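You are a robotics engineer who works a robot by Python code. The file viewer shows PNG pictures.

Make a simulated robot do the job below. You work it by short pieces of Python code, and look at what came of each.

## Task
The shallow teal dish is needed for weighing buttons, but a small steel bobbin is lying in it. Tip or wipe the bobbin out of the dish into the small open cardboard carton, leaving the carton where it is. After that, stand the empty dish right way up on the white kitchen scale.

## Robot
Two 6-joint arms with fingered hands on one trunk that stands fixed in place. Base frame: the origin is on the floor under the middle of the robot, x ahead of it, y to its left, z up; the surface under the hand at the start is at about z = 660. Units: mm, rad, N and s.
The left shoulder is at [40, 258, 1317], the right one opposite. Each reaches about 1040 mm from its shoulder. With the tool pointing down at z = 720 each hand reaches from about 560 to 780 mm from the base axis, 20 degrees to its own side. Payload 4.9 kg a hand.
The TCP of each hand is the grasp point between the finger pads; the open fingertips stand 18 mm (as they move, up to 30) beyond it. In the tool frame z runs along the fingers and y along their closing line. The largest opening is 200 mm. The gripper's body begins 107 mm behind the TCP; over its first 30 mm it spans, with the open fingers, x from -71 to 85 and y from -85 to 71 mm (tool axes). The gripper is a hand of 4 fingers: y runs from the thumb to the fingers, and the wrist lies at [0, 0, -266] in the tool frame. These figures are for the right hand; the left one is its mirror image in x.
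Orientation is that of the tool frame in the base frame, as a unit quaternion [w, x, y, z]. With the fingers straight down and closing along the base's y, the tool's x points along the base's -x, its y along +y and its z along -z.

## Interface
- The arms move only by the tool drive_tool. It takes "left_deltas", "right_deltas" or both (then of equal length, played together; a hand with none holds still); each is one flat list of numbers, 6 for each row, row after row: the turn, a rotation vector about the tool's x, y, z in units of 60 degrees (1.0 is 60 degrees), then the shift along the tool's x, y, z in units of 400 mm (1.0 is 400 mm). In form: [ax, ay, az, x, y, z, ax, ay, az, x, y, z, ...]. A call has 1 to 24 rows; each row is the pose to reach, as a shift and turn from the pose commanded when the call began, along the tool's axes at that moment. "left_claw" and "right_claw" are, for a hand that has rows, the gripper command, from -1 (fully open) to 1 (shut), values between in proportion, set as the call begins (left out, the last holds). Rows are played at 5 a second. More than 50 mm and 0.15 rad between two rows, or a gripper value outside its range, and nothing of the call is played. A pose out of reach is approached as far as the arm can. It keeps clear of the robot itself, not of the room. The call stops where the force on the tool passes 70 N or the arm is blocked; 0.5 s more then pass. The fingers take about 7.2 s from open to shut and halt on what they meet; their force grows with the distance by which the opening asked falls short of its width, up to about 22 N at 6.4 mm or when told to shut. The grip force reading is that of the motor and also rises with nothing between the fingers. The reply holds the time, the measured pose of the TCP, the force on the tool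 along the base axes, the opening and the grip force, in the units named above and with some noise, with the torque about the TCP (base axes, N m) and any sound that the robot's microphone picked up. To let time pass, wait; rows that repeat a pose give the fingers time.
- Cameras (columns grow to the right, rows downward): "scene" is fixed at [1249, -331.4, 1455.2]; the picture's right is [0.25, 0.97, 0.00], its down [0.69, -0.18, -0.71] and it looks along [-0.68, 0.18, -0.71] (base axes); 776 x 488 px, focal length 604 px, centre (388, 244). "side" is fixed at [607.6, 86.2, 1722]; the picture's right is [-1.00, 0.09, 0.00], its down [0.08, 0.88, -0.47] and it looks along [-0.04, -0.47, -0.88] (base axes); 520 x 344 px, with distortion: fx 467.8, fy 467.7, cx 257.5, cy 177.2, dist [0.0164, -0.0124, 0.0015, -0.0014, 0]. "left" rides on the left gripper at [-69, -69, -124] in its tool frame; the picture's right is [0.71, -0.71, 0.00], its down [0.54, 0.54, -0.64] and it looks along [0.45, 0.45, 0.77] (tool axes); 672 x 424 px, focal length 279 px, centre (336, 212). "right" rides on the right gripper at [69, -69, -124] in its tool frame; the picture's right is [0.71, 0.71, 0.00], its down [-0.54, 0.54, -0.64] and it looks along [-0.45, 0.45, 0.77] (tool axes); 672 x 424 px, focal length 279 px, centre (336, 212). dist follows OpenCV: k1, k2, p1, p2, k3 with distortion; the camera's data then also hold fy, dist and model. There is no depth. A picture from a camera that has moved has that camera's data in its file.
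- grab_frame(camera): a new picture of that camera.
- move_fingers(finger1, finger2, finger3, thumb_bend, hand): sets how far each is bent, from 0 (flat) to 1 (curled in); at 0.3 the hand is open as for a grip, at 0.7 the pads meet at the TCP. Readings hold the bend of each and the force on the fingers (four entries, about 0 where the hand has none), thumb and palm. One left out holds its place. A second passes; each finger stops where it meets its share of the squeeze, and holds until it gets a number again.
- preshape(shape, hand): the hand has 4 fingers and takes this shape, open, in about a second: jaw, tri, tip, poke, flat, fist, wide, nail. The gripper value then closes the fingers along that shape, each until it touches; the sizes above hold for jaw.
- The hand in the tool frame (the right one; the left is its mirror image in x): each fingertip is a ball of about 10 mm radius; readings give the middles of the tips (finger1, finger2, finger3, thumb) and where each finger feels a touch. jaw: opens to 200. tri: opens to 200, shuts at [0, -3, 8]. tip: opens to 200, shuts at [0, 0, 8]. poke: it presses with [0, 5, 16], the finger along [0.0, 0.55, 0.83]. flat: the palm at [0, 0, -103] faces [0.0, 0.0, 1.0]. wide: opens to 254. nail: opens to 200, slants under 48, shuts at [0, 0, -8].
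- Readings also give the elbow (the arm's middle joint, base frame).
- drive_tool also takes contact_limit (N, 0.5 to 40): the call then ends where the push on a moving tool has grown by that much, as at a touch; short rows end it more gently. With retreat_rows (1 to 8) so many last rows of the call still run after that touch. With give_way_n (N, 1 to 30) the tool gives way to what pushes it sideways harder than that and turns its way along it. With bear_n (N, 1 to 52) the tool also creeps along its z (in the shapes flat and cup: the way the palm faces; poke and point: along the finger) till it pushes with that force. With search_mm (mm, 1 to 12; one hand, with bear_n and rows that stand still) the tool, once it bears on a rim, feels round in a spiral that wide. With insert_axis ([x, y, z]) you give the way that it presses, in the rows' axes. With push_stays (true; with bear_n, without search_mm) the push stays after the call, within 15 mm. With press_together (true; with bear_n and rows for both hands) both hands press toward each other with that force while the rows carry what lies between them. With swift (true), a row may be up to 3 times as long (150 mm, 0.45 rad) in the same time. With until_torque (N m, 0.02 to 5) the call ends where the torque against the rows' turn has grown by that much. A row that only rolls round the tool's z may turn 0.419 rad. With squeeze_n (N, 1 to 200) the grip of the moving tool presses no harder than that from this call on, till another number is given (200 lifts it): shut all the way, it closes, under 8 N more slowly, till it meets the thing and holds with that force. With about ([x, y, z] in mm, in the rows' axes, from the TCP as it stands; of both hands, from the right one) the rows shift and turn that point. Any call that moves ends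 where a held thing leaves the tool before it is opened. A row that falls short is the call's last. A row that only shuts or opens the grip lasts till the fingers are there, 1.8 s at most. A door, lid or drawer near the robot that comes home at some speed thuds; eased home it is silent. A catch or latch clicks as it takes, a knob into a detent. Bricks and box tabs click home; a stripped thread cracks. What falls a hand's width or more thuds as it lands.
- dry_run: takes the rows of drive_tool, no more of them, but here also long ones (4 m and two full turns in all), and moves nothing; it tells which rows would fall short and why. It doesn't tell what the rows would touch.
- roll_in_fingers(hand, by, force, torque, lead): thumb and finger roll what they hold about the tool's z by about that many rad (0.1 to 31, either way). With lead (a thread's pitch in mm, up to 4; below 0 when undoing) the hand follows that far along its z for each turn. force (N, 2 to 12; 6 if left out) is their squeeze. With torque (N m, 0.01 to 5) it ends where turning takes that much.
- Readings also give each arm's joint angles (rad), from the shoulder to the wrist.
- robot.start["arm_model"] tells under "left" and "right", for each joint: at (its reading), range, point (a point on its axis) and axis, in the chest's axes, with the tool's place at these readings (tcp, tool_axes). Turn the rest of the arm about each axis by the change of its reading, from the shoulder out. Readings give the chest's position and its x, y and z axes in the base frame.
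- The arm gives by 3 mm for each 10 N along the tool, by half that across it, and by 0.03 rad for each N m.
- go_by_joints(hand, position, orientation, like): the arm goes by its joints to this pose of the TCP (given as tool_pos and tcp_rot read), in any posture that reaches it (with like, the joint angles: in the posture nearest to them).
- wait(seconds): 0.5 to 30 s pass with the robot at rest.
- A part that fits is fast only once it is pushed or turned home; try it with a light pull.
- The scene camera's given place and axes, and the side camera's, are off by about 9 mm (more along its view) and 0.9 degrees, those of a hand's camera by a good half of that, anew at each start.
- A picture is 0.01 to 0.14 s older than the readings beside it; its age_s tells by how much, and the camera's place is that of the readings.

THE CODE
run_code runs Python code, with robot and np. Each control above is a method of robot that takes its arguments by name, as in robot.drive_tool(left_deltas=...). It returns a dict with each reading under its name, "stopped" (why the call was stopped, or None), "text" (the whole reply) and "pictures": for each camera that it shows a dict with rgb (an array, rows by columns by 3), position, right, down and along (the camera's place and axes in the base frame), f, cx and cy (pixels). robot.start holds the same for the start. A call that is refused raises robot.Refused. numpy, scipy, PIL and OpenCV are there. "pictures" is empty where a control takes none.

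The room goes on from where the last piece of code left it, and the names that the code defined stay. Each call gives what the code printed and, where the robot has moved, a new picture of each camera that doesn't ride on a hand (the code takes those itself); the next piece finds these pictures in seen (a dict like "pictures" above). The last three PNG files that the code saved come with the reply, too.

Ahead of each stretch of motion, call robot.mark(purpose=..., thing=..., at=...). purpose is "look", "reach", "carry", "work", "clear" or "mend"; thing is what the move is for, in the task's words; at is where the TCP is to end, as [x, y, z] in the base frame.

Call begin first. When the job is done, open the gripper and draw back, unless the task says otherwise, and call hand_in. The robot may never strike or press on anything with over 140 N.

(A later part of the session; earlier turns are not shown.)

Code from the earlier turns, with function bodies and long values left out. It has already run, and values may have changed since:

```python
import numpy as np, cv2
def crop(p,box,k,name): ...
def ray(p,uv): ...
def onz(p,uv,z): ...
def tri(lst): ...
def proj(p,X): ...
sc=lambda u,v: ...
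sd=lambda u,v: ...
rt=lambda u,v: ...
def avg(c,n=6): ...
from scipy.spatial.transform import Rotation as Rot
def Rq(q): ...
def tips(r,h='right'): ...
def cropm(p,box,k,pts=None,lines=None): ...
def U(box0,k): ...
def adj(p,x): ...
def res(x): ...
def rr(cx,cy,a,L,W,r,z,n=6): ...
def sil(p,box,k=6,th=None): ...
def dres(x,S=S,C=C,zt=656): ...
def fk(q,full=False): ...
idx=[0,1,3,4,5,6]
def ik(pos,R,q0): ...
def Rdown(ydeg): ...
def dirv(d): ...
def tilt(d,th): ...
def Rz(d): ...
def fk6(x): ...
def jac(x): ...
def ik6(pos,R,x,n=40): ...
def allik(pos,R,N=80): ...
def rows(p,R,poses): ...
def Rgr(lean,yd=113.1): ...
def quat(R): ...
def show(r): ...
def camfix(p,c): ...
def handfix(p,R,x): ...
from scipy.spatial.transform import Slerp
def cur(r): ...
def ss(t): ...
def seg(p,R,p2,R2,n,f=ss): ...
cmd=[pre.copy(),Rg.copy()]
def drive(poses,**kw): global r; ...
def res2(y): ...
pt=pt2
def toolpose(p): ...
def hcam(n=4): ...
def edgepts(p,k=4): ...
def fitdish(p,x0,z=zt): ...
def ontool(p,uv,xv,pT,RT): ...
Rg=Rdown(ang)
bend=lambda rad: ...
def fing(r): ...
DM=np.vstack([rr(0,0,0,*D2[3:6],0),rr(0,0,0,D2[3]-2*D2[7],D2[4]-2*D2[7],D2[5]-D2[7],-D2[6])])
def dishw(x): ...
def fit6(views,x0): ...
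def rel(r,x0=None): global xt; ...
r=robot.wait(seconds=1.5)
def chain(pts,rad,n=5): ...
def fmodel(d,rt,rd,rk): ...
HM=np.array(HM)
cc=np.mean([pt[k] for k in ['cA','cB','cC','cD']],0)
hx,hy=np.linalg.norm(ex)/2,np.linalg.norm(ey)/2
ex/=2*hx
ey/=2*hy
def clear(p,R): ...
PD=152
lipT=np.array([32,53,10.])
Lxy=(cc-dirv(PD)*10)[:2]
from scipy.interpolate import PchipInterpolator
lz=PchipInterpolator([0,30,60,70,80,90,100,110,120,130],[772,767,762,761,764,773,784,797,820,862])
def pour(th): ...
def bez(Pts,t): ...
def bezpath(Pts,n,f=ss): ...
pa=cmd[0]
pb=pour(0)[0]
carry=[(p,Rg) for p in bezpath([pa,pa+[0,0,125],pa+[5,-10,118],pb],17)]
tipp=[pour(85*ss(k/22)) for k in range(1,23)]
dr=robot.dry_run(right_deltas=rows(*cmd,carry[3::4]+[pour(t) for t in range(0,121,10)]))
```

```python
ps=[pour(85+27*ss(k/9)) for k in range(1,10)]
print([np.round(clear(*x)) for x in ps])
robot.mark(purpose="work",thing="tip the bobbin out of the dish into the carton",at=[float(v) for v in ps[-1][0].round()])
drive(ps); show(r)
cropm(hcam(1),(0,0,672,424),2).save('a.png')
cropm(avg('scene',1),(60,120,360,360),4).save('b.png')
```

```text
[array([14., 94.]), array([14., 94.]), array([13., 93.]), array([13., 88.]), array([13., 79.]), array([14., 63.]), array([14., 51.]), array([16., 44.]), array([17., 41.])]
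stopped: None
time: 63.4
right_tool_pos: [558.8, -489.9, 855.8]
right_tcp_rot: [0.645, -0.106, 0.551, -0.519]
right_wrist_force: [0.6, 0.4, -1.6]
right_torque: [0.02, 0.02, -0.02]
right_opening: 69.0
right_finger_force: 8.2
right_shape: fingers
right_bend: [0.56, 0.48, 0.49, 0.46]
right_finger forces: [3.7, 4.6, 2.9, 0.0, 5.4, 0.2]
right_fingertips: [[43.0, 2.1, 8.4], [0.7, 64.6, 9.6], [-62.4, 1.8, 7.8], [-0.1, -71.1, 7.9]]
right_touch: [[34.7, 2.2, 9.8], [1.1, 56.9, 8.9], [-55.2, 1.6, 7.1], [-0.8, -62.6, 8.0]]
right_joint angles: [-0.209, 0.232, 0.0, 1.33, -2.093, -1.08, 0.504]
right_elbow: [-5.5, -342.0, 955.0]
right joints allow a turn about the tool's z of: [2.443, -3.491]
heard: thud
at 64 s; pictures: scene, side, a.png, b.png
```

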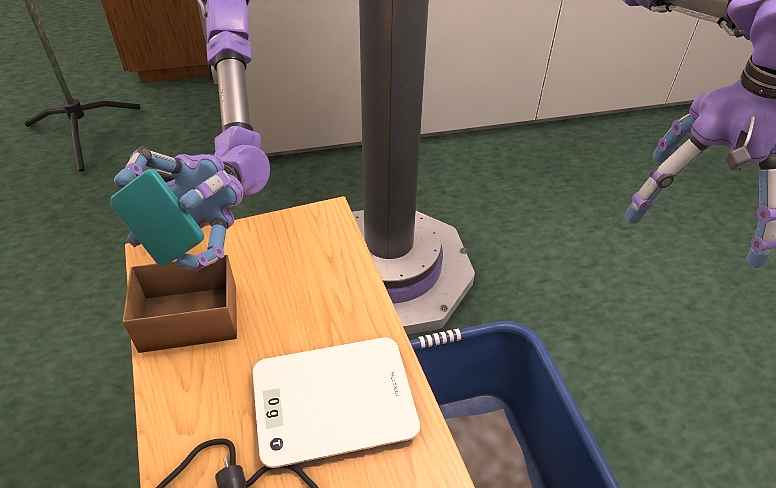

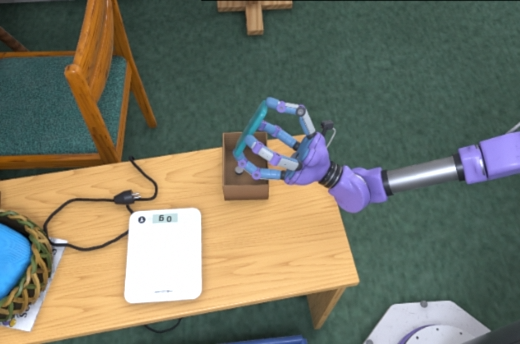

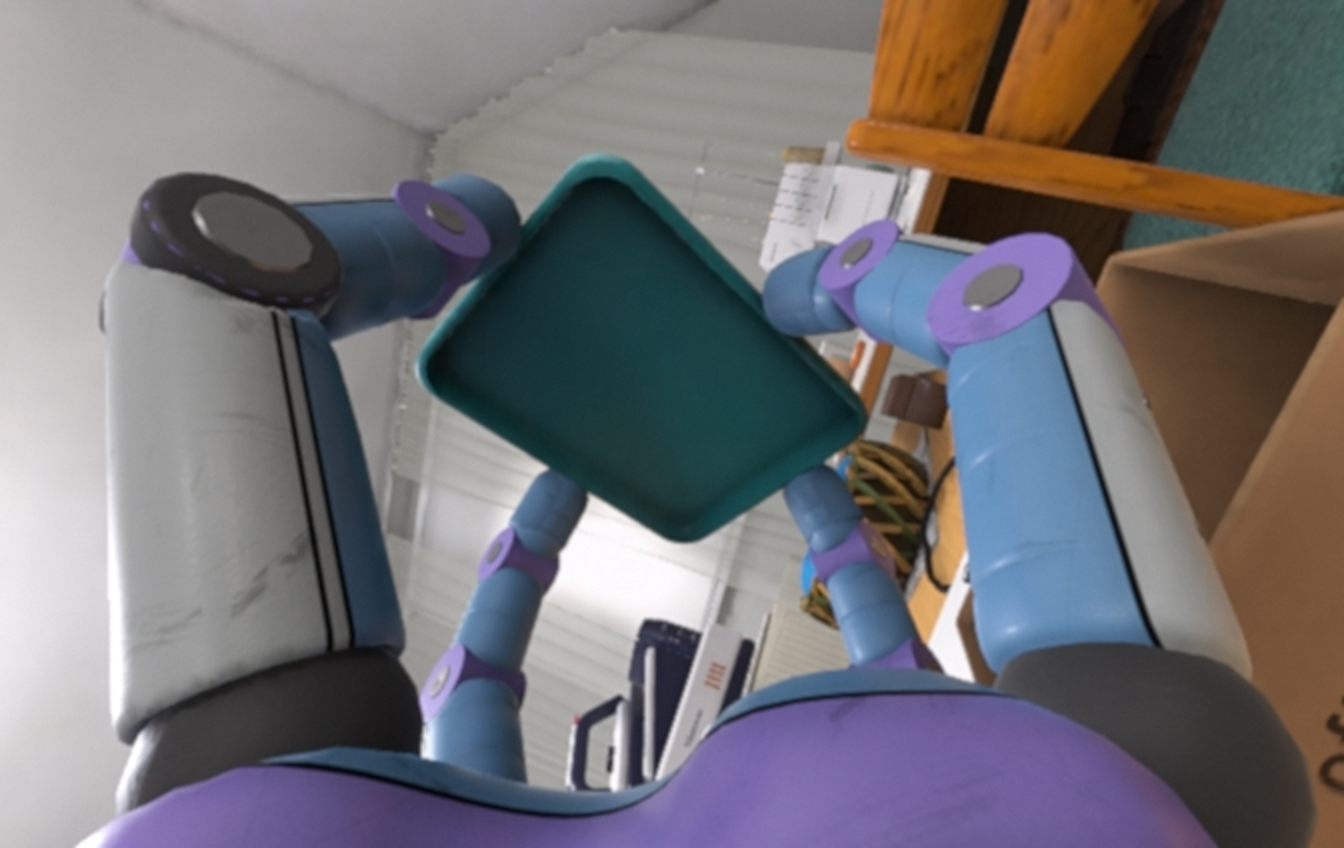

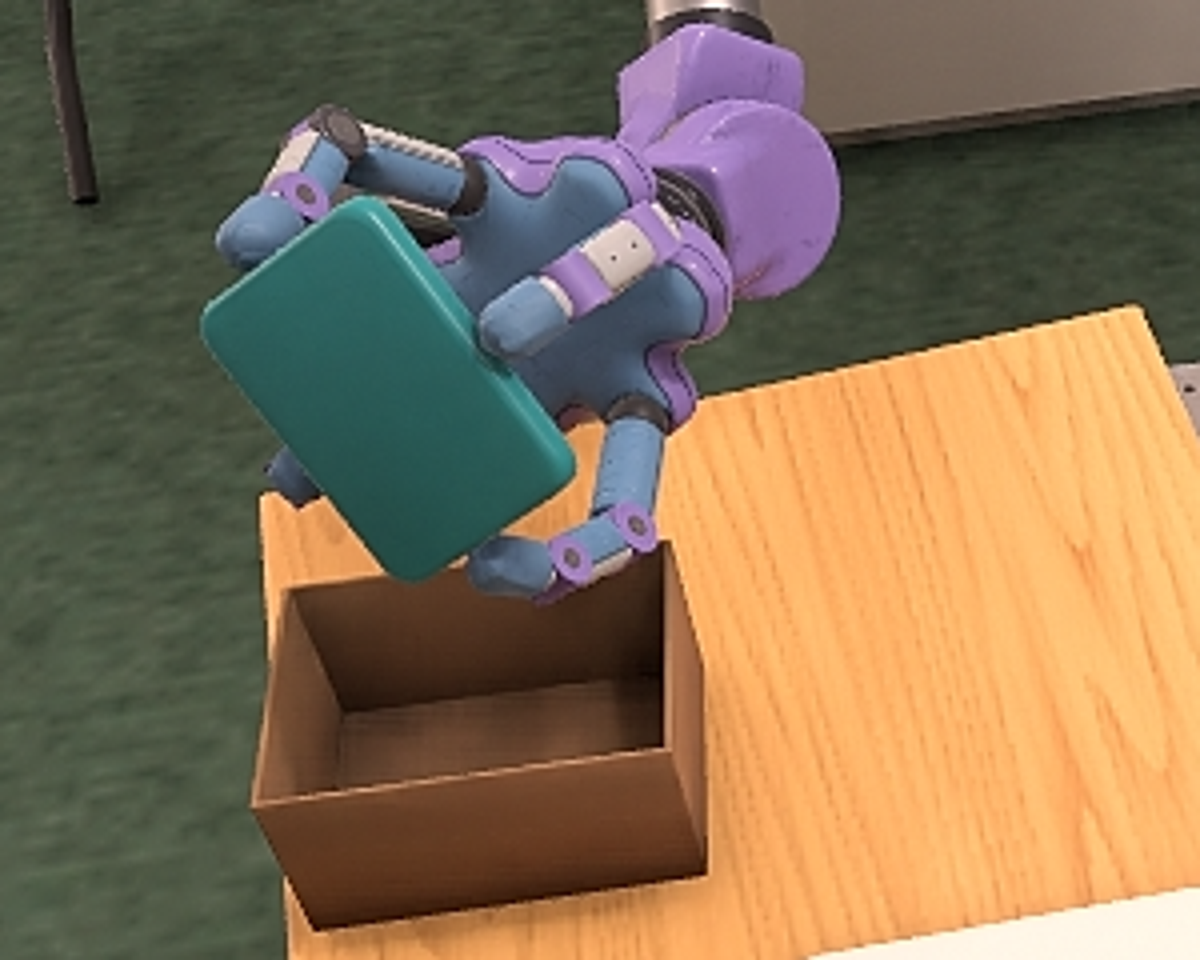

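```python
cropm(avg('side',4),(205,110,295,210),10).save('a.png')
Rp=Rgr(9,88.0); Pp=np.array([761,-272,703.6])
pa,Ra=cmd; pb=Pp+[0,0,9]
qn=np.array(r['right_joint angles'])[idx]
N=24
sl=Slerp([0,1],Rot.from_matrix([Ra,Rp]))
pos=bezpath([pa,pa+[90,50,5],pb+[-25,-25,95],pb],N)
back=[(pos[k],sl(ss((k+1)/N/.92)).as_matrix()) for k in range(N)]
pp,RR=pa,Ra
for p,R in back:
    q2,e=ik6(p,R,qn); W=p+HM[:,:3]@R.T
    print(p.round(),np.round(clear(p,R)),q2.round(2),round(e,1),'dq',np.abs(q2-qn).max().round(2),'step',np.linalg.norm(p-pp).round(),Rot.from_matrix(R@RR.T).magnitude().round(3)); qn=q2; pp,RR=p,R
print(robot.dry_run(right_deltas=rows(*cmd,back[1:]+[(Pp+[0,0,-8],Rp)]))['text'])
```

```text
Traceback (most recent call last):
  File "code45", line 13, in <module>
    print(p.round(),np.round(clear(p,R)),q2.round(2),round(e,1),'dq',np.abs(q2-qn).max().round(2),'step',np.linalg.norm(p-pp).round(),Rot.from_matrix(R@RR.T).magnitude().round(3)); qn=q2; pp,RR=p,R
                                                                                                                                      ^^^^^^^^^^^^^^^^^^^^^^^^^^^^^^^^^^^^^^^^^
AttributeError: 'float' object has no attribute 'round'
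at 64 s; pictures: a.png
```

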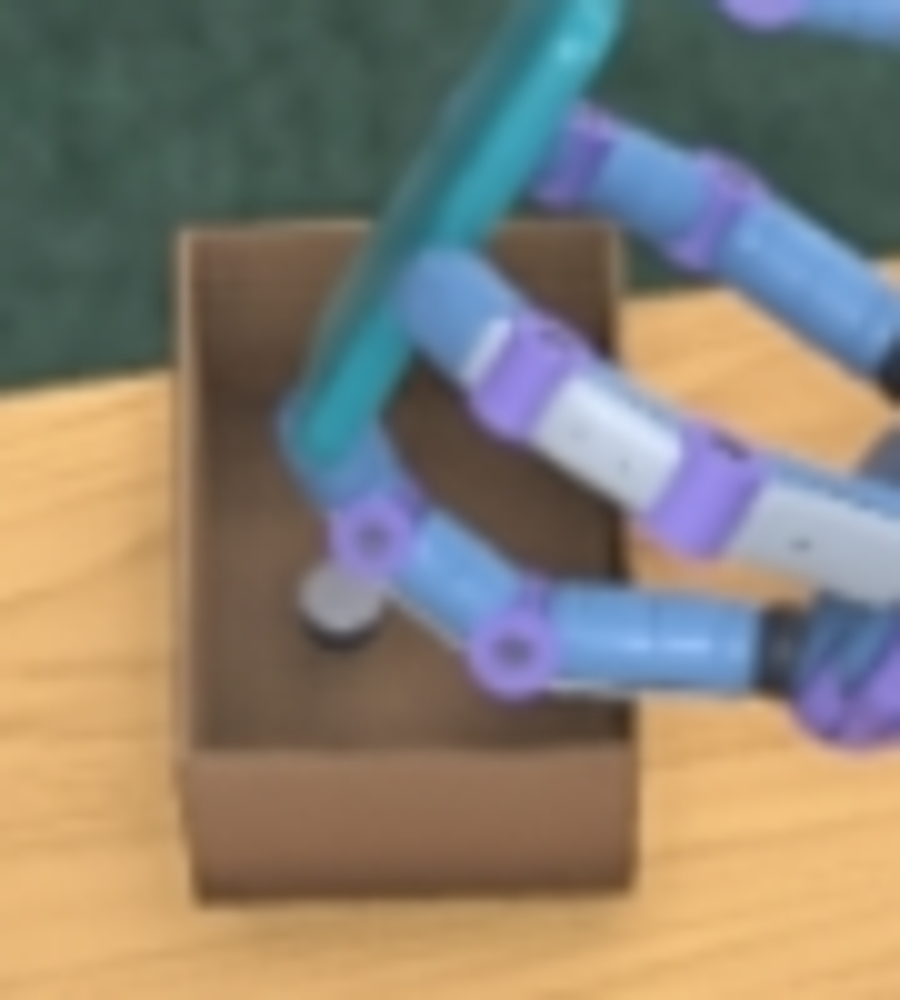

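```python
def chk(back):
    qn=np.array(r['right_joint angles'])[idx]; pp,RR=cmd
    for p,R in back:
        q2,e=ik6(p,R,qn)
        print(p.round(),np.round(clear(p,R)),q2.round(2),round(e,1),'dq',np.abs(q2-qn).max().round(2),'step',np.linalg.norm(p-pp).round(),round(Rot.from_matrix(R@RR.T).magnitude(),3)); qn=q2; pp,RR=p,R
chk(back+[(Pp,Rp),(Pp+[0,0,-8],Rp)])
print(robot.dry_run(right_deltas=rows(*cmd,back[1:]+[(Pp+[0,0,-8],Rp)]))['text'])
```

```text
[ 561. -488.  854.] [17. 44.] [-0.21  0.23  1.33 -2.09 -1.07  0.5 ] 0.0 dq 0.01 step 2.0 0.011
[ 565. -486.  854.] [19. 51.] [-0.21  0.22  1.36 -2.07 -1.02  0.45] 0.0 dq 0.05 step 5.0 0.032
[ 572. -481.  854.] [21. 63.] [-0.22  0.21  1.41 -2.03 -0.95  0.36] 0.0 dq 0.08 step 8.0 0.051
[ 581. -475.  854.] [26. 79.] [-0.23  0.2   1.46 -1.96 -0.86  0.24] 0.0 dq 0.12 step 11.0 0.067
[ 591. -467.  853.] [34. 96.] [-0.23  0.18  1.52 -1.84 -0.77  0.08] 0.0 dq 0.17 step 13.0 0.082
[ 603. -458.  851.] [ 40. 108.] [-0.22  0.16  1.58 -1.66 -0.69 -0.15] 0.0 dq 0.22 step 15.0 0.095
[ 616. -446.  849.] [ 42. 117.] [-0.2   0.13  1.63 -1.4  -0.65 -0.42] 0.0 dq 0.27 step 17.0 0.105
[ 629. -434.  846.] [ 43. 122.] [-0.17  0.1   1.67 -1.11 -0.66 -0.71] 0.0 dq 0.3 step 19.0 0.113
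[ 642. -420.  842.] [ 43. 119.] [-0.12  0.07  1.7  -0.82 -0.73 -0.95] 0.0 dq 0.29 step 20.0 0.12
[ 656. -405.  836.] [ 48. 114.] [-0.06  0.04  1.7  -0.58 -0.85 -1.11] 0.0 dq 0.24 step 21.0 0.124
[ 669. -389.  830.] [ 47. 108.] [ 0.01  0.02  1.69 -0.39 -0.99 -1.19] 0.0 dq 0.19 step 21.0 0.126
[ 682. -374.  822.] [ 50. 102.] [ 0.09  0.01  1.65 -0.23 -1.14 -1.22] 0.0 dq 0.16 step 22.0 0.126
[ 695. -358.  813.] [59. 96.] [ 0.17 -0.    1.59 -0.1  -1.27 -1.21] 0.0 dq 0.14 step 22.0 0.124
[ 706. -343.  804.] [66. 90.] [ 0.25 -0.01  1.51  0.03 -1.39 -1.19] 0.0 dq 0.12 step 21.0 0.12
[ 717. -329.  793.] [69. 83.] [ 0.34 -0.    1.42  0.14 -1.49 -1.15] 0.0 dq 0.11 step 21.0 0.114
[ 727. -316.  782.] [76. 76.] [ 0.42  0.    1.31  0.23 -1.56 -1.12] 0.0 dq 0.11 step 20.0 0.106
[ 735. -304.  770.] [85. 68.] [ 0.5   0.01  1.18  0.31 -1.6  -1.09] 0.0 dq 0.12 step 19.0 0.095
[ 743. -295.  758.] [95. 60.] [ 0.57  0.01  1.06  0.38 -1.61 -1.08] 0.0 dq 0.13 step 17.0 0.083
[ 749. -287.  746.] [103.  51.] [ 0.64  0.02  0.92  0.42 -1.6  -1.08] 0.0 dq 0.13 step 15.0 0.069
[ 753. -281.  736.] [106.  43.] [ 0.71  0.02  0.79  0.44 -1.56 -1.09] 0.0 dq 0.13 step 13.0 0.052
[ 757. -276.  726.] [107.  35.] [ 0.77  0.02  0.68  0.45 -1.52 -1.11] 0.0 dq 0.12 step 11.0 0.034
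[ 759. -274.  719.] [103.  28.] [ 0.8   0.02  0.6   0.44 -1.47 -1.13] 0.0 dq 0.08 step 8.0 0.013
[ 761. -272.  714.] [101.  23.] [ 0.82  0.02  0.55  0.42 -1.44 -1.14] 0.0 dq 0.04 step 5.0 0.0
[ 761. -272.  713.] [101.  22.] [ 0.83  0.02  0.54  0.42 -1.43 -1.14] 0.0 dq 0.02 step 2.0 0.0
[ 761. -272.  704.] [94. 13.] [ 0.85  0.02  0.47  0.4  -1.38 -1.16] 0.0 dq 0.06 step 9.0 0.0
[ 761. -272.  696.] [89.  5.] [ 0.88  0.02  0.4   0.38 -1.32 -1.18] 0.0 dq 0.07 step 8.0 0.0
every row is in reach
right fingertips at the last pose, as now bent (base frame): [[720.0, -269.0, 681.0], [764.0, -208.0, 687.0], [825.0, -273.0, 698.0], [760.0, -343.0, 688.0]]
at 64 s; pictures: scene, side
```

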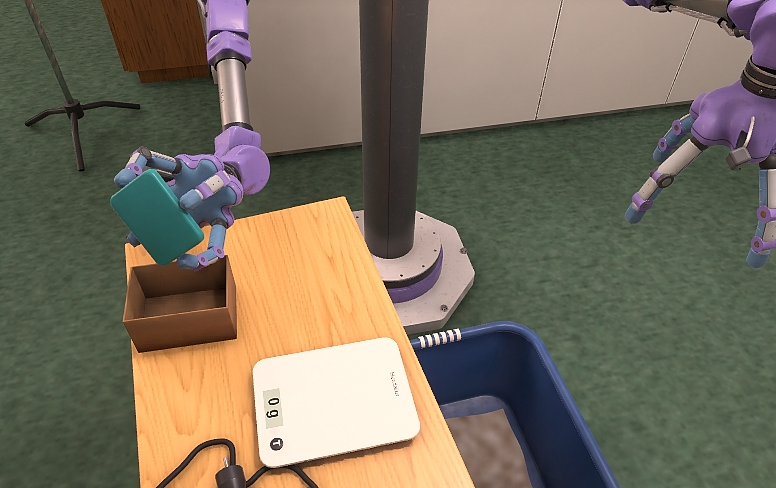

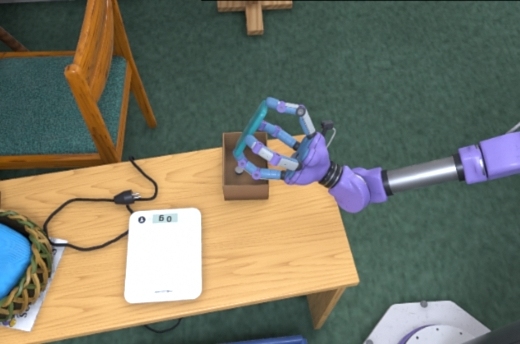

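```python
Rp=Rgr(7.5,88.0); Pp=np.array([754,-275,702.6]); pb=Pp+[0,0,7]
sl=Slerp([0,1],Rot.from_matrix([Ra,Rp]))
pos=bezpath([pa,pa+[90,50,5],pb+[-25,-25,95],pb],N)
back=[(pos[k],sl(ss((k+1)/N/.92)).as_matrix()) for k in range(N)]
assert min(clear(*x)[0] for x in back)>12
robot.mark(purpose="carry",thing="empty teal dish, onto the white kitchen scale",at=[754,-275,699])
drive(back); print(r['stopped']); fing(r)
if not r['stopped']:
    drive(seg(*cmd,Pp,Rp,4,lambda t:1-(1-t)**1.5),contact_limit=2.5); show(r); print(tips(r).round(1))
cropm(hcam(2),(0,0,672,424),2).save('a.png')
cropm(avg('scene',2),(230,280,460,488),5).save('b.png')
```

```text
None
68.9 pos [754.5, -274.7, 710.8] F [-0.5, 0.2, -0.1] 
  bend [0.56, 0.48, 0.49, 0.46] ff [3.7, 4.3, 2.9, 0.1, 5.5, 0.0] grip 8.0 
  tips [[43.0, 2.1, 8.4], [0.7, 64.6, 9.6], [-62.4, 1.8, 7.8], [-0.1, -71.1, 7.9]] 
  touch [[34.5, 2.3, 8.9], [1.1, 56.8, 9.0], [-55.2, 2.8, 7.7], [-0.1, -63.1, 7.7]]
stopped: None
time: 70.2
right_tool_pos: [753.2, -275.1, 704.1]
right_tcp_rot: [0.068, 0.019, 0.997, -0.001]
right_wrist_force: [0.8, -0.3, -0.6]
right_torque: [0.0, 0.0, -0.03]
right_opening: 71.0
right_finger_force: 3.6
right_shape: fingers
right_bend: [0.57, 0.49, 0.48, 0.44]
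right_finger forces: [2.7, 1.5, 1.6, 0.1, 0.4, 0.1]
right_fingertips: [[42.4, 0.3, 9.0], [-0.2, 62.2, 9.3], [-64.0, -1.1, 8.7], [-0.3, -75.1, 7.4]]
right_touch: [[35.3, 0.0, 8.5], [0.0, 54.1, 9.3], [-55.1, -0.6, 8.9], [0.1, -66.8, 8.4]]
right_joint angles: [0.836, 0.021, 0.0, 0.499, 0.419, -1.424, -1.143]
right_elbow: [338.8, -267.6, 1091.3]
right joints allow a turn about the tool's z of: [4.014, -1.745]
[[ 712.5 -273.2  689.4]
 [ 757.  -213.   694.9]
 [ 817.7 -278.7  704.2]
 [ 751.6 -350.2  696.8]]
at 70 s; pictures: scene, side, a.png, b.png
```

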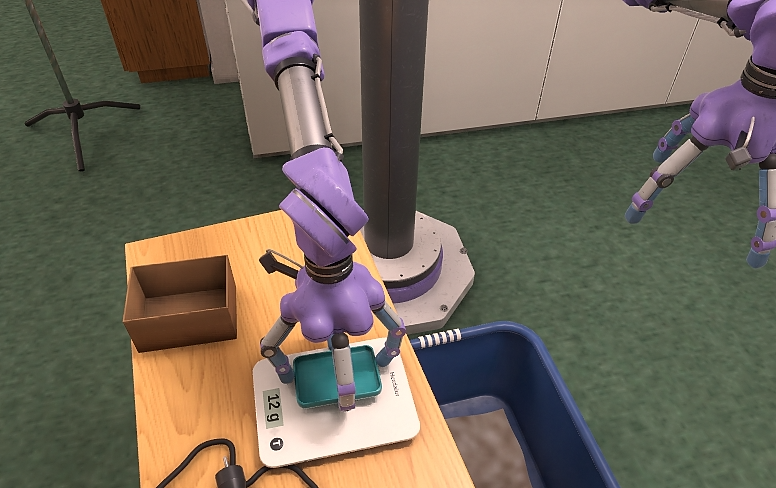

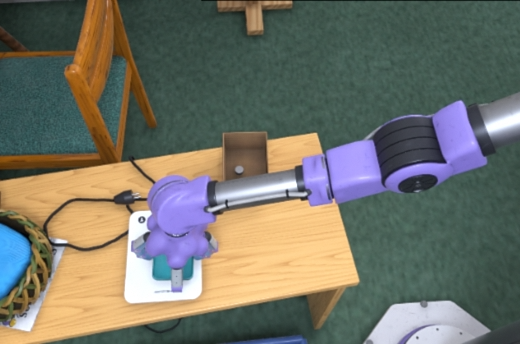

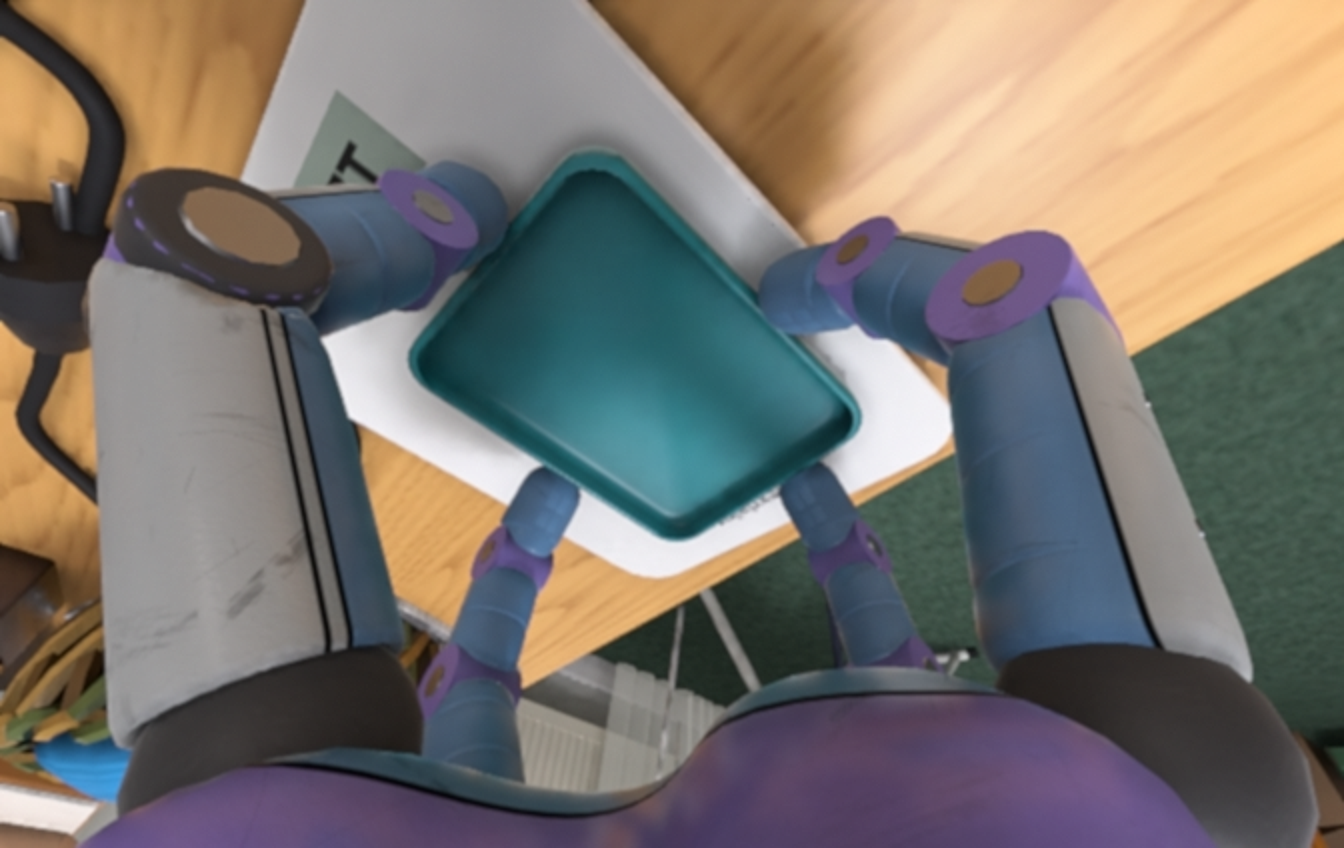

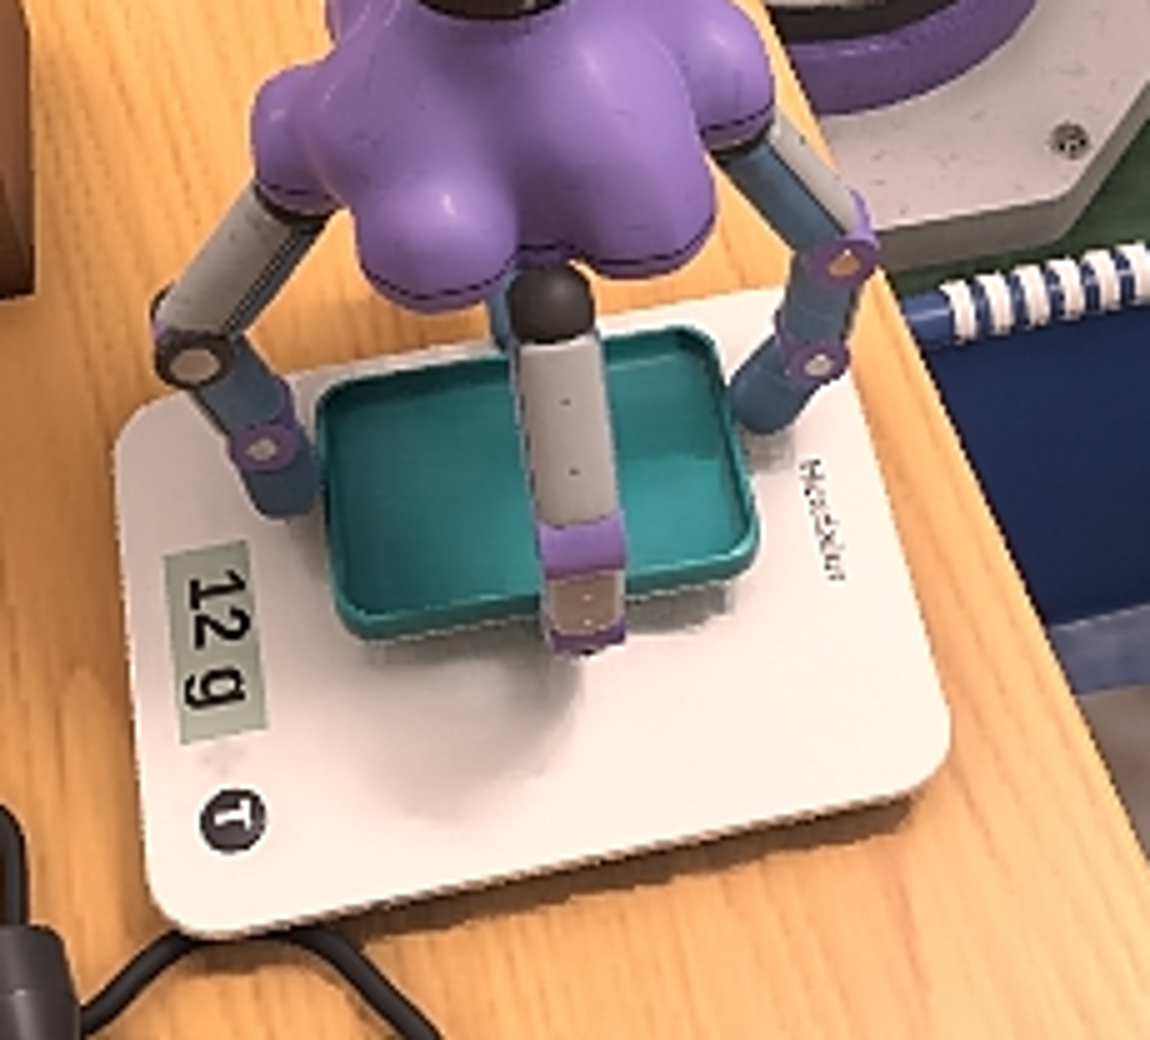

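```python
r=robot.move_fingers(finger2=0.512,thumb_bend=0.455,hand='right'); fing(r)
r=robot.move_fingers(finger1=0.45,finger3=0.42,hand='right'); fing(r); print(tips(r).round(1)); print([l for l in r['text'].split('\n') if 'heard' in l])
cropm(hcam(1),(0,0,672,424),2).save('a.png')
cropm(avg('scene',1),(230,280,460,488),5).save('b.png')
```

```text
71.1 pos [753.2, -275.1, 704.0] F [-0.38, -0.21, -0.69] 
  bend [0.57, 0.49, 0.49, 0.45] ff [3.3, 5.1, 3.0, 0.0, 4.5, 0.1] grip 8.0 
  tips [[42.4, 0.3, 9.0], [1.3, 63.1, 9.2], [-63.1, 0.6, 8.1], [0.2, -72.0, 7.8]] 
  touch [[35.0, 0.3, 8.7], [0.9, 55.7, 8.9], [-55.0, 1.3, 8.1], [0.1, -63.1, 8.0]]
72.0 pos [753.7, -275.8, 703.7] F [0.38, -0.17, 0.56] 
  bend [0.54, 0.49, 0.44, 0.45] ff [2.6, 5.0, 0.0, 0.0, 5.0, 0.0] grip 5.8 
  tips [[49.4, -0.8, 8.6], [1.4, 63.0, 9.5], [-75.3, 0.3, 9.1], [0.0, -72.7, 7.6]] 
  touch [[49.1, 0.1, 20.6], [-0.2, 54.8, 8.8], None, [0.4, -64.6, 9.3]]
[[ 705.8 -274.8  688.8]
 [ 755.9 -212.8  694.1]
 [ 829.5 -278.4  704.4]
 [ 751.9 -348.5  696.1]]
[]
at 72 s; pictures: scene, side, a.png, b.png
```

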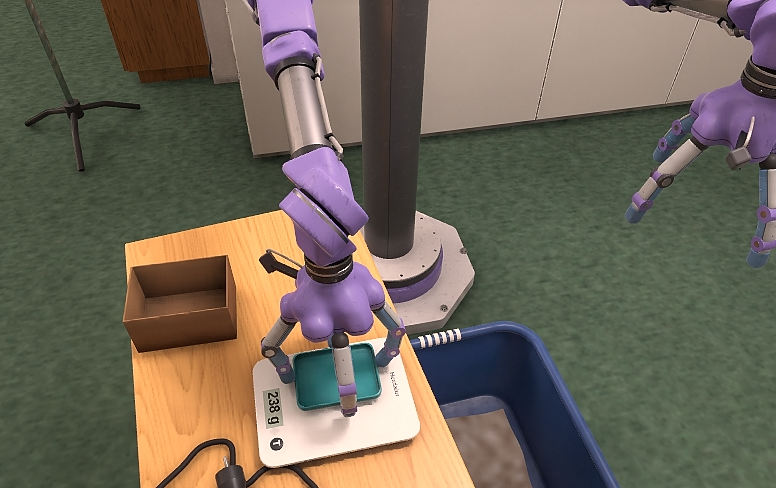

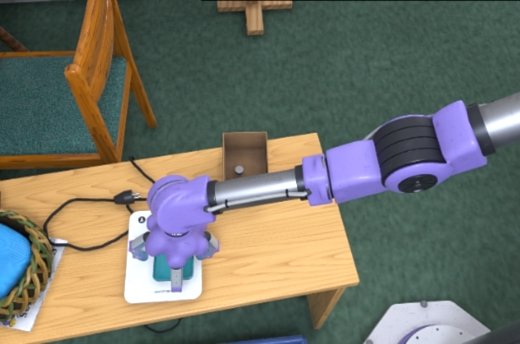

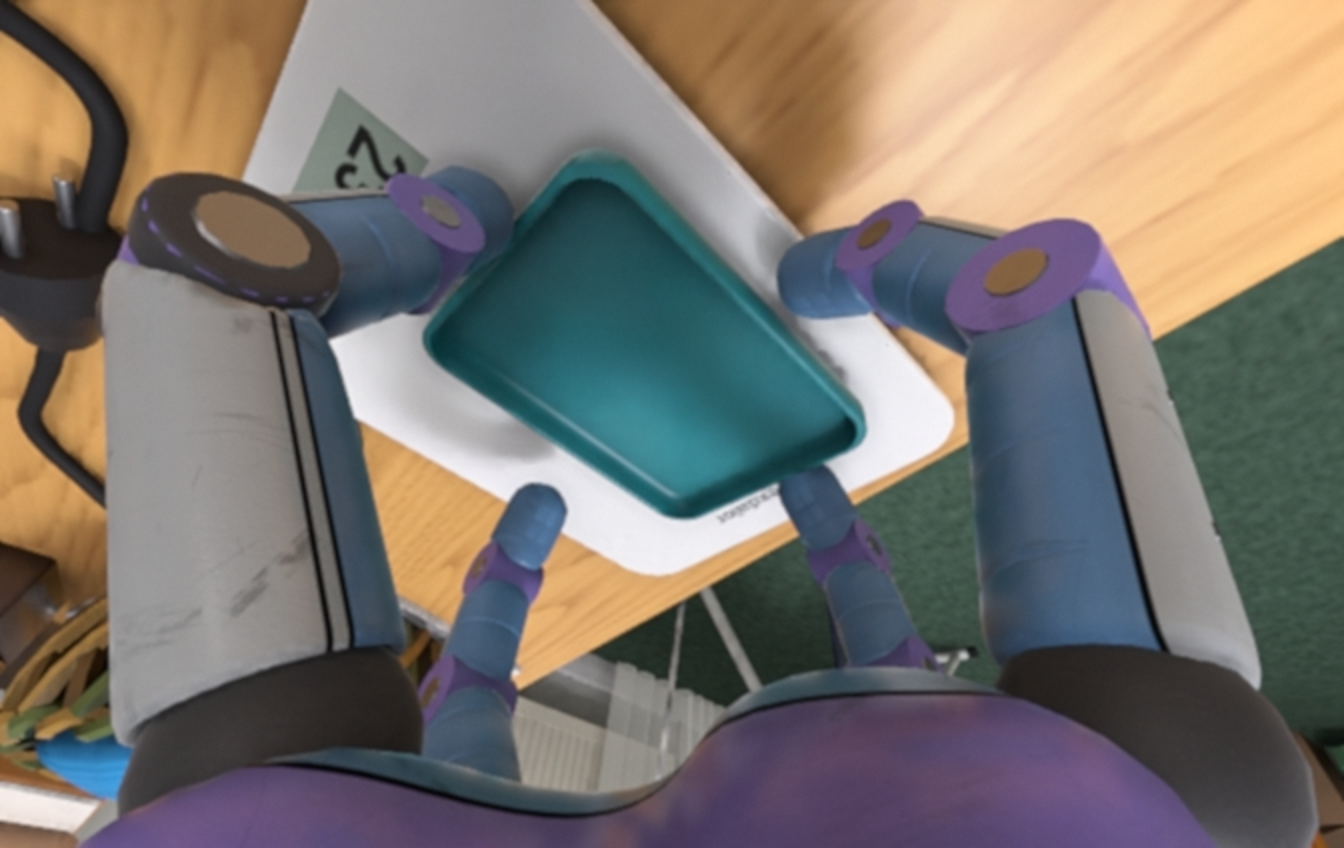

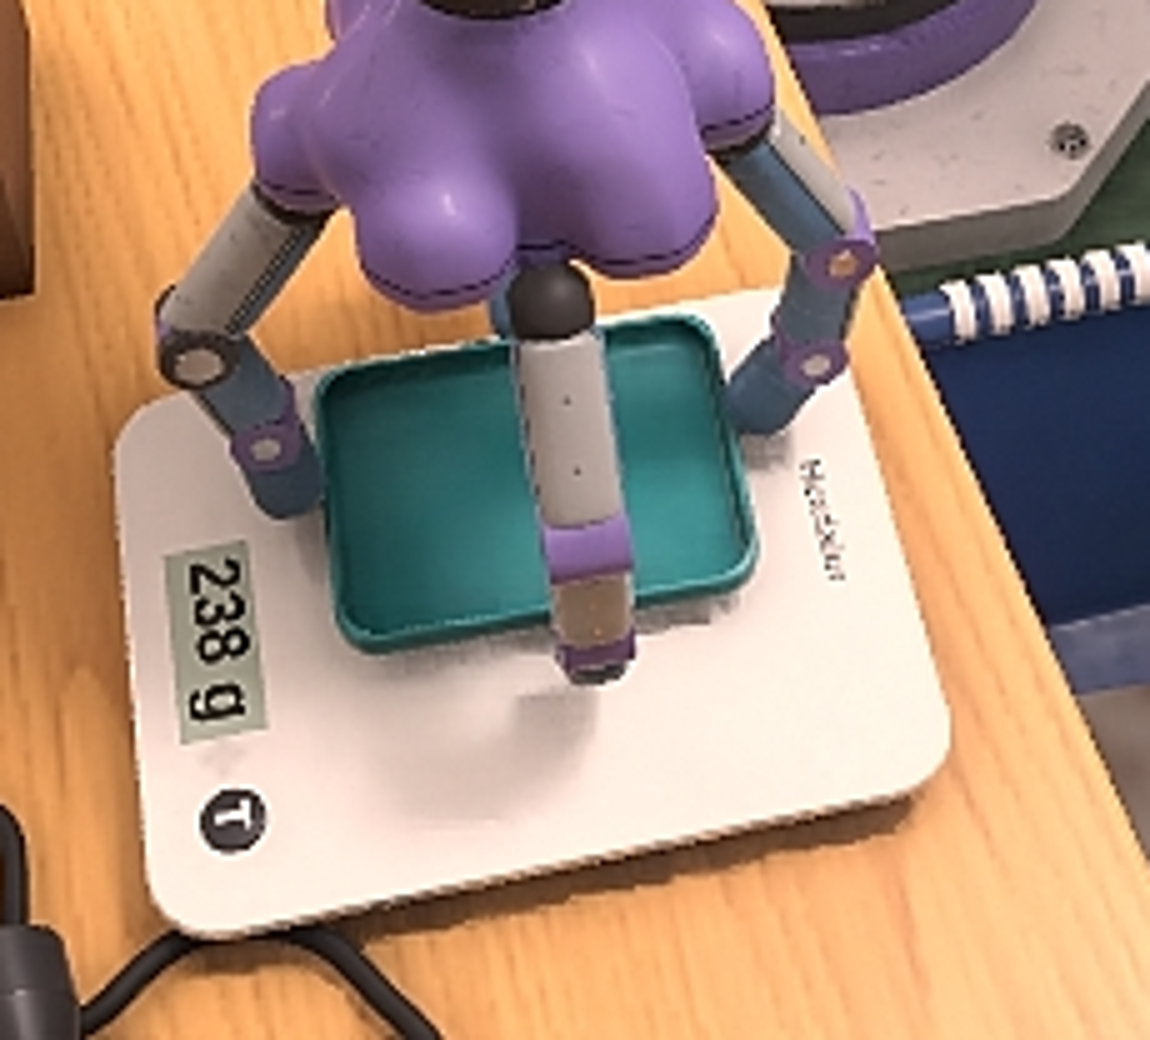

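```python
pa=cmd[0].copy()
drive([(pa+[0,0,-d],Rp) for d in [0,0,0.1,0.4,1.2,2.4,3.5,4.2]],contact_limit=4); print(r['stopped']); fing(r); print(tips(r).round(1))
cropm(hcam(1),(0,0,672,424),2).save('a.png')
cropm(avg('scene',1),(230,280,460,488),5).save('b.png')
```

```text
stopped in row 8 (right hand): the force on the tool changed by as much as was asked; the commanded pose now lies on the row's line, as far along as the tool got
74.1 pos [752.7, -275.0, 702.8] F [0.3, 0.3, -0.9] 
  bend [0.51, 0.49, 0.43, 0.44] ff [0.0, 3.6, 0.0, 0.1, 3.5, 0.0] grip 3.6 
  tips [[58.0, -0.7, 9.8], [0.4, 60.7, 9.0], [-76.7, 0.8, 9.0], [-0.1, -73.9, 7.5]] 
  touch [None, [-0.9, 54.6, 8.7], None, [0.2, -66.6, 9.4]]
[[ 696.4 -273.6  685.9]
 [ 755.7 -214.4  693.7]
 [ 829.9 -277.1  703.4]
 [ 750.9 -348.9  695.5]]
at 74 s; pictures: scene, side, a.png, b.png
```

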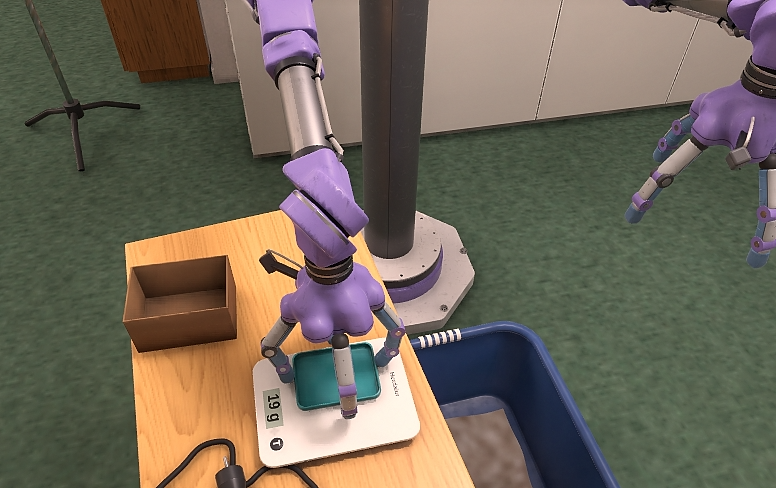

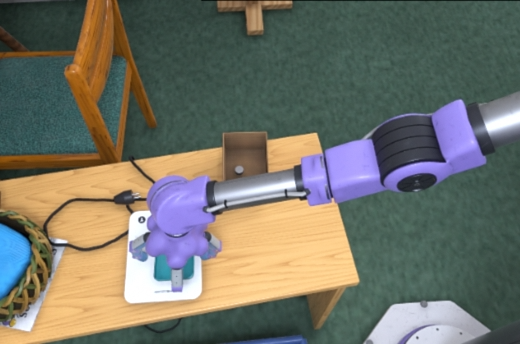

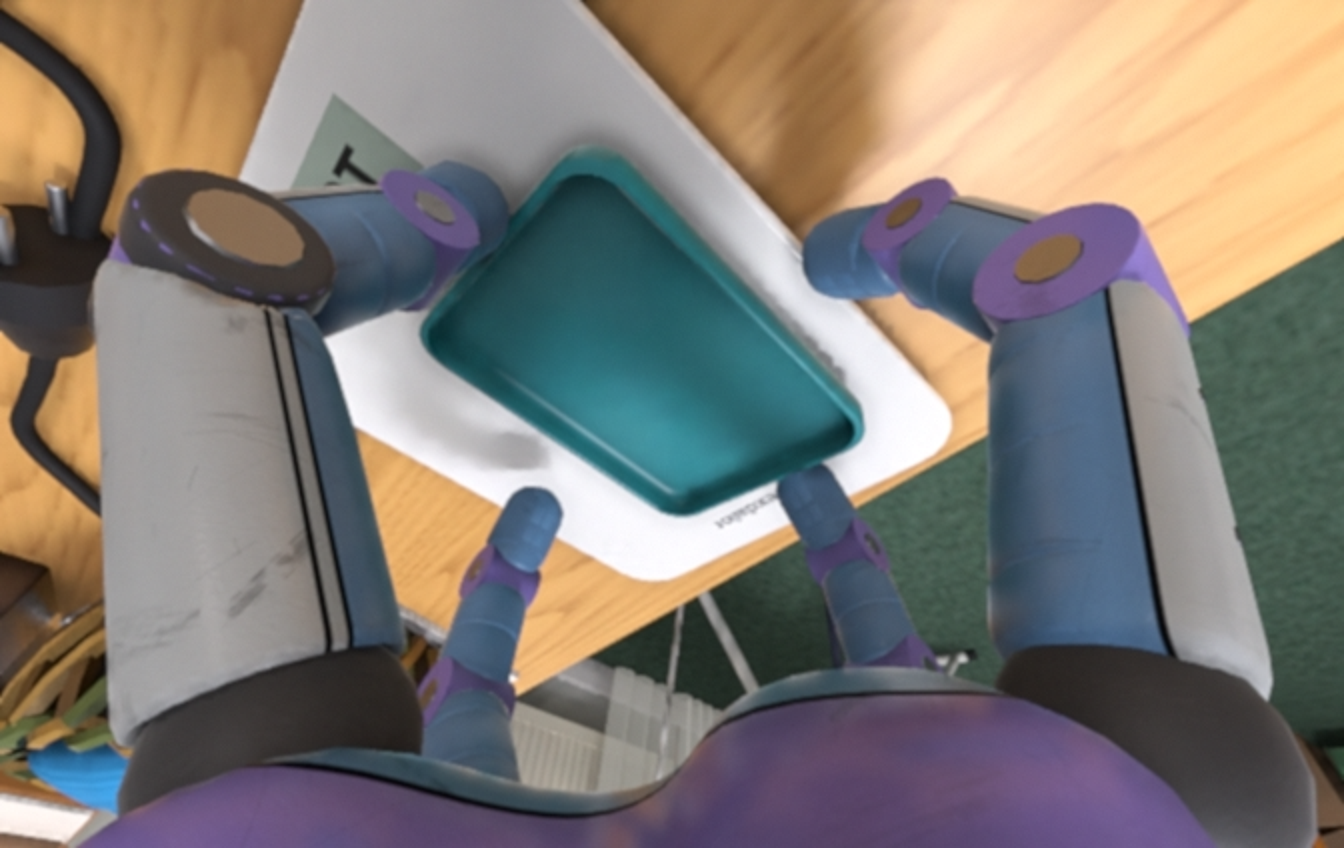

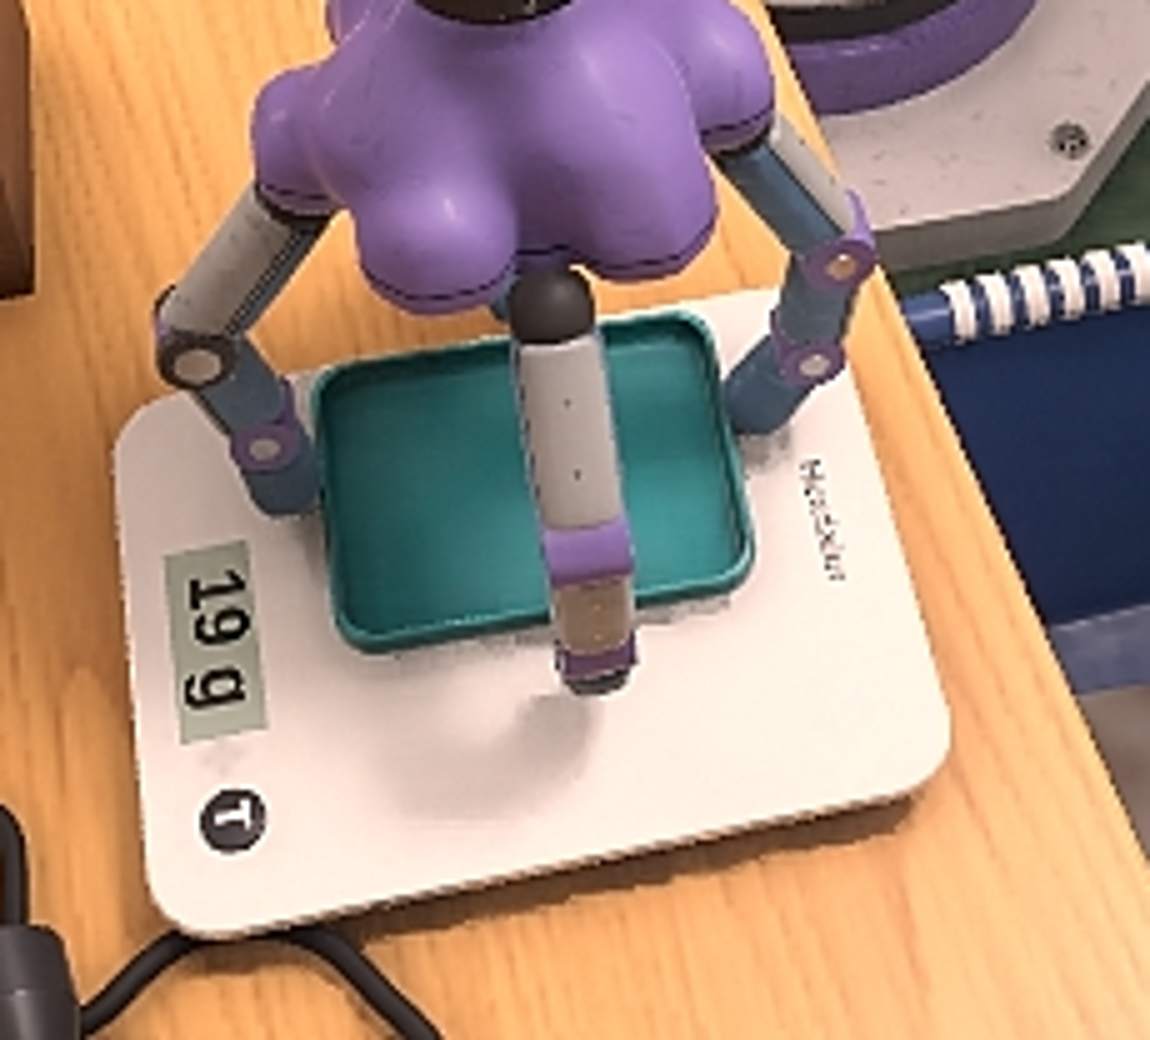

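```python
pa=cmd[0].copy()
drive([(pa+[-0.1*d,0,-d],cmd[1]) for d in [1,2.2,3.3,4.2,4.8]],contact_limit=4); print(r['stopped']); fing(r); print(tips(r).round(1))
cropm(hcam(1),(0,0,672,424),2).save('a.png')
cropm(avg('scene',1),(230,280,460,488),5).save('b.png')
```

```text
None
75.3 pos [751.8, -274.9, 699.7] F [0.4, -0.2, -1.3] 
  bend [0.48, 0.48, 0.43, 0.45] ff [0.1, 5.1, 0.0, 0.0, 5.2, 0.0] grip 5.1 
  tips [[64.6, 0.0, 9.2], [0.1, 62.6, 9.0], [-76.7, 0.8, 9.0], [0.4, -72.5, 7.6]] 
  touch [None, [0.1, 55.8, 9.1], None, [0.4, -63.1, 8.0]]
[[ 689.  -272.4  682.2]
 [ 755.4 -212.4  690.8]
 [ 829.  -277.2  700.7]
 [ 749.5 -347.4  692.1]]
at 75 s; pictures: scene, side, a.png, b.png
```

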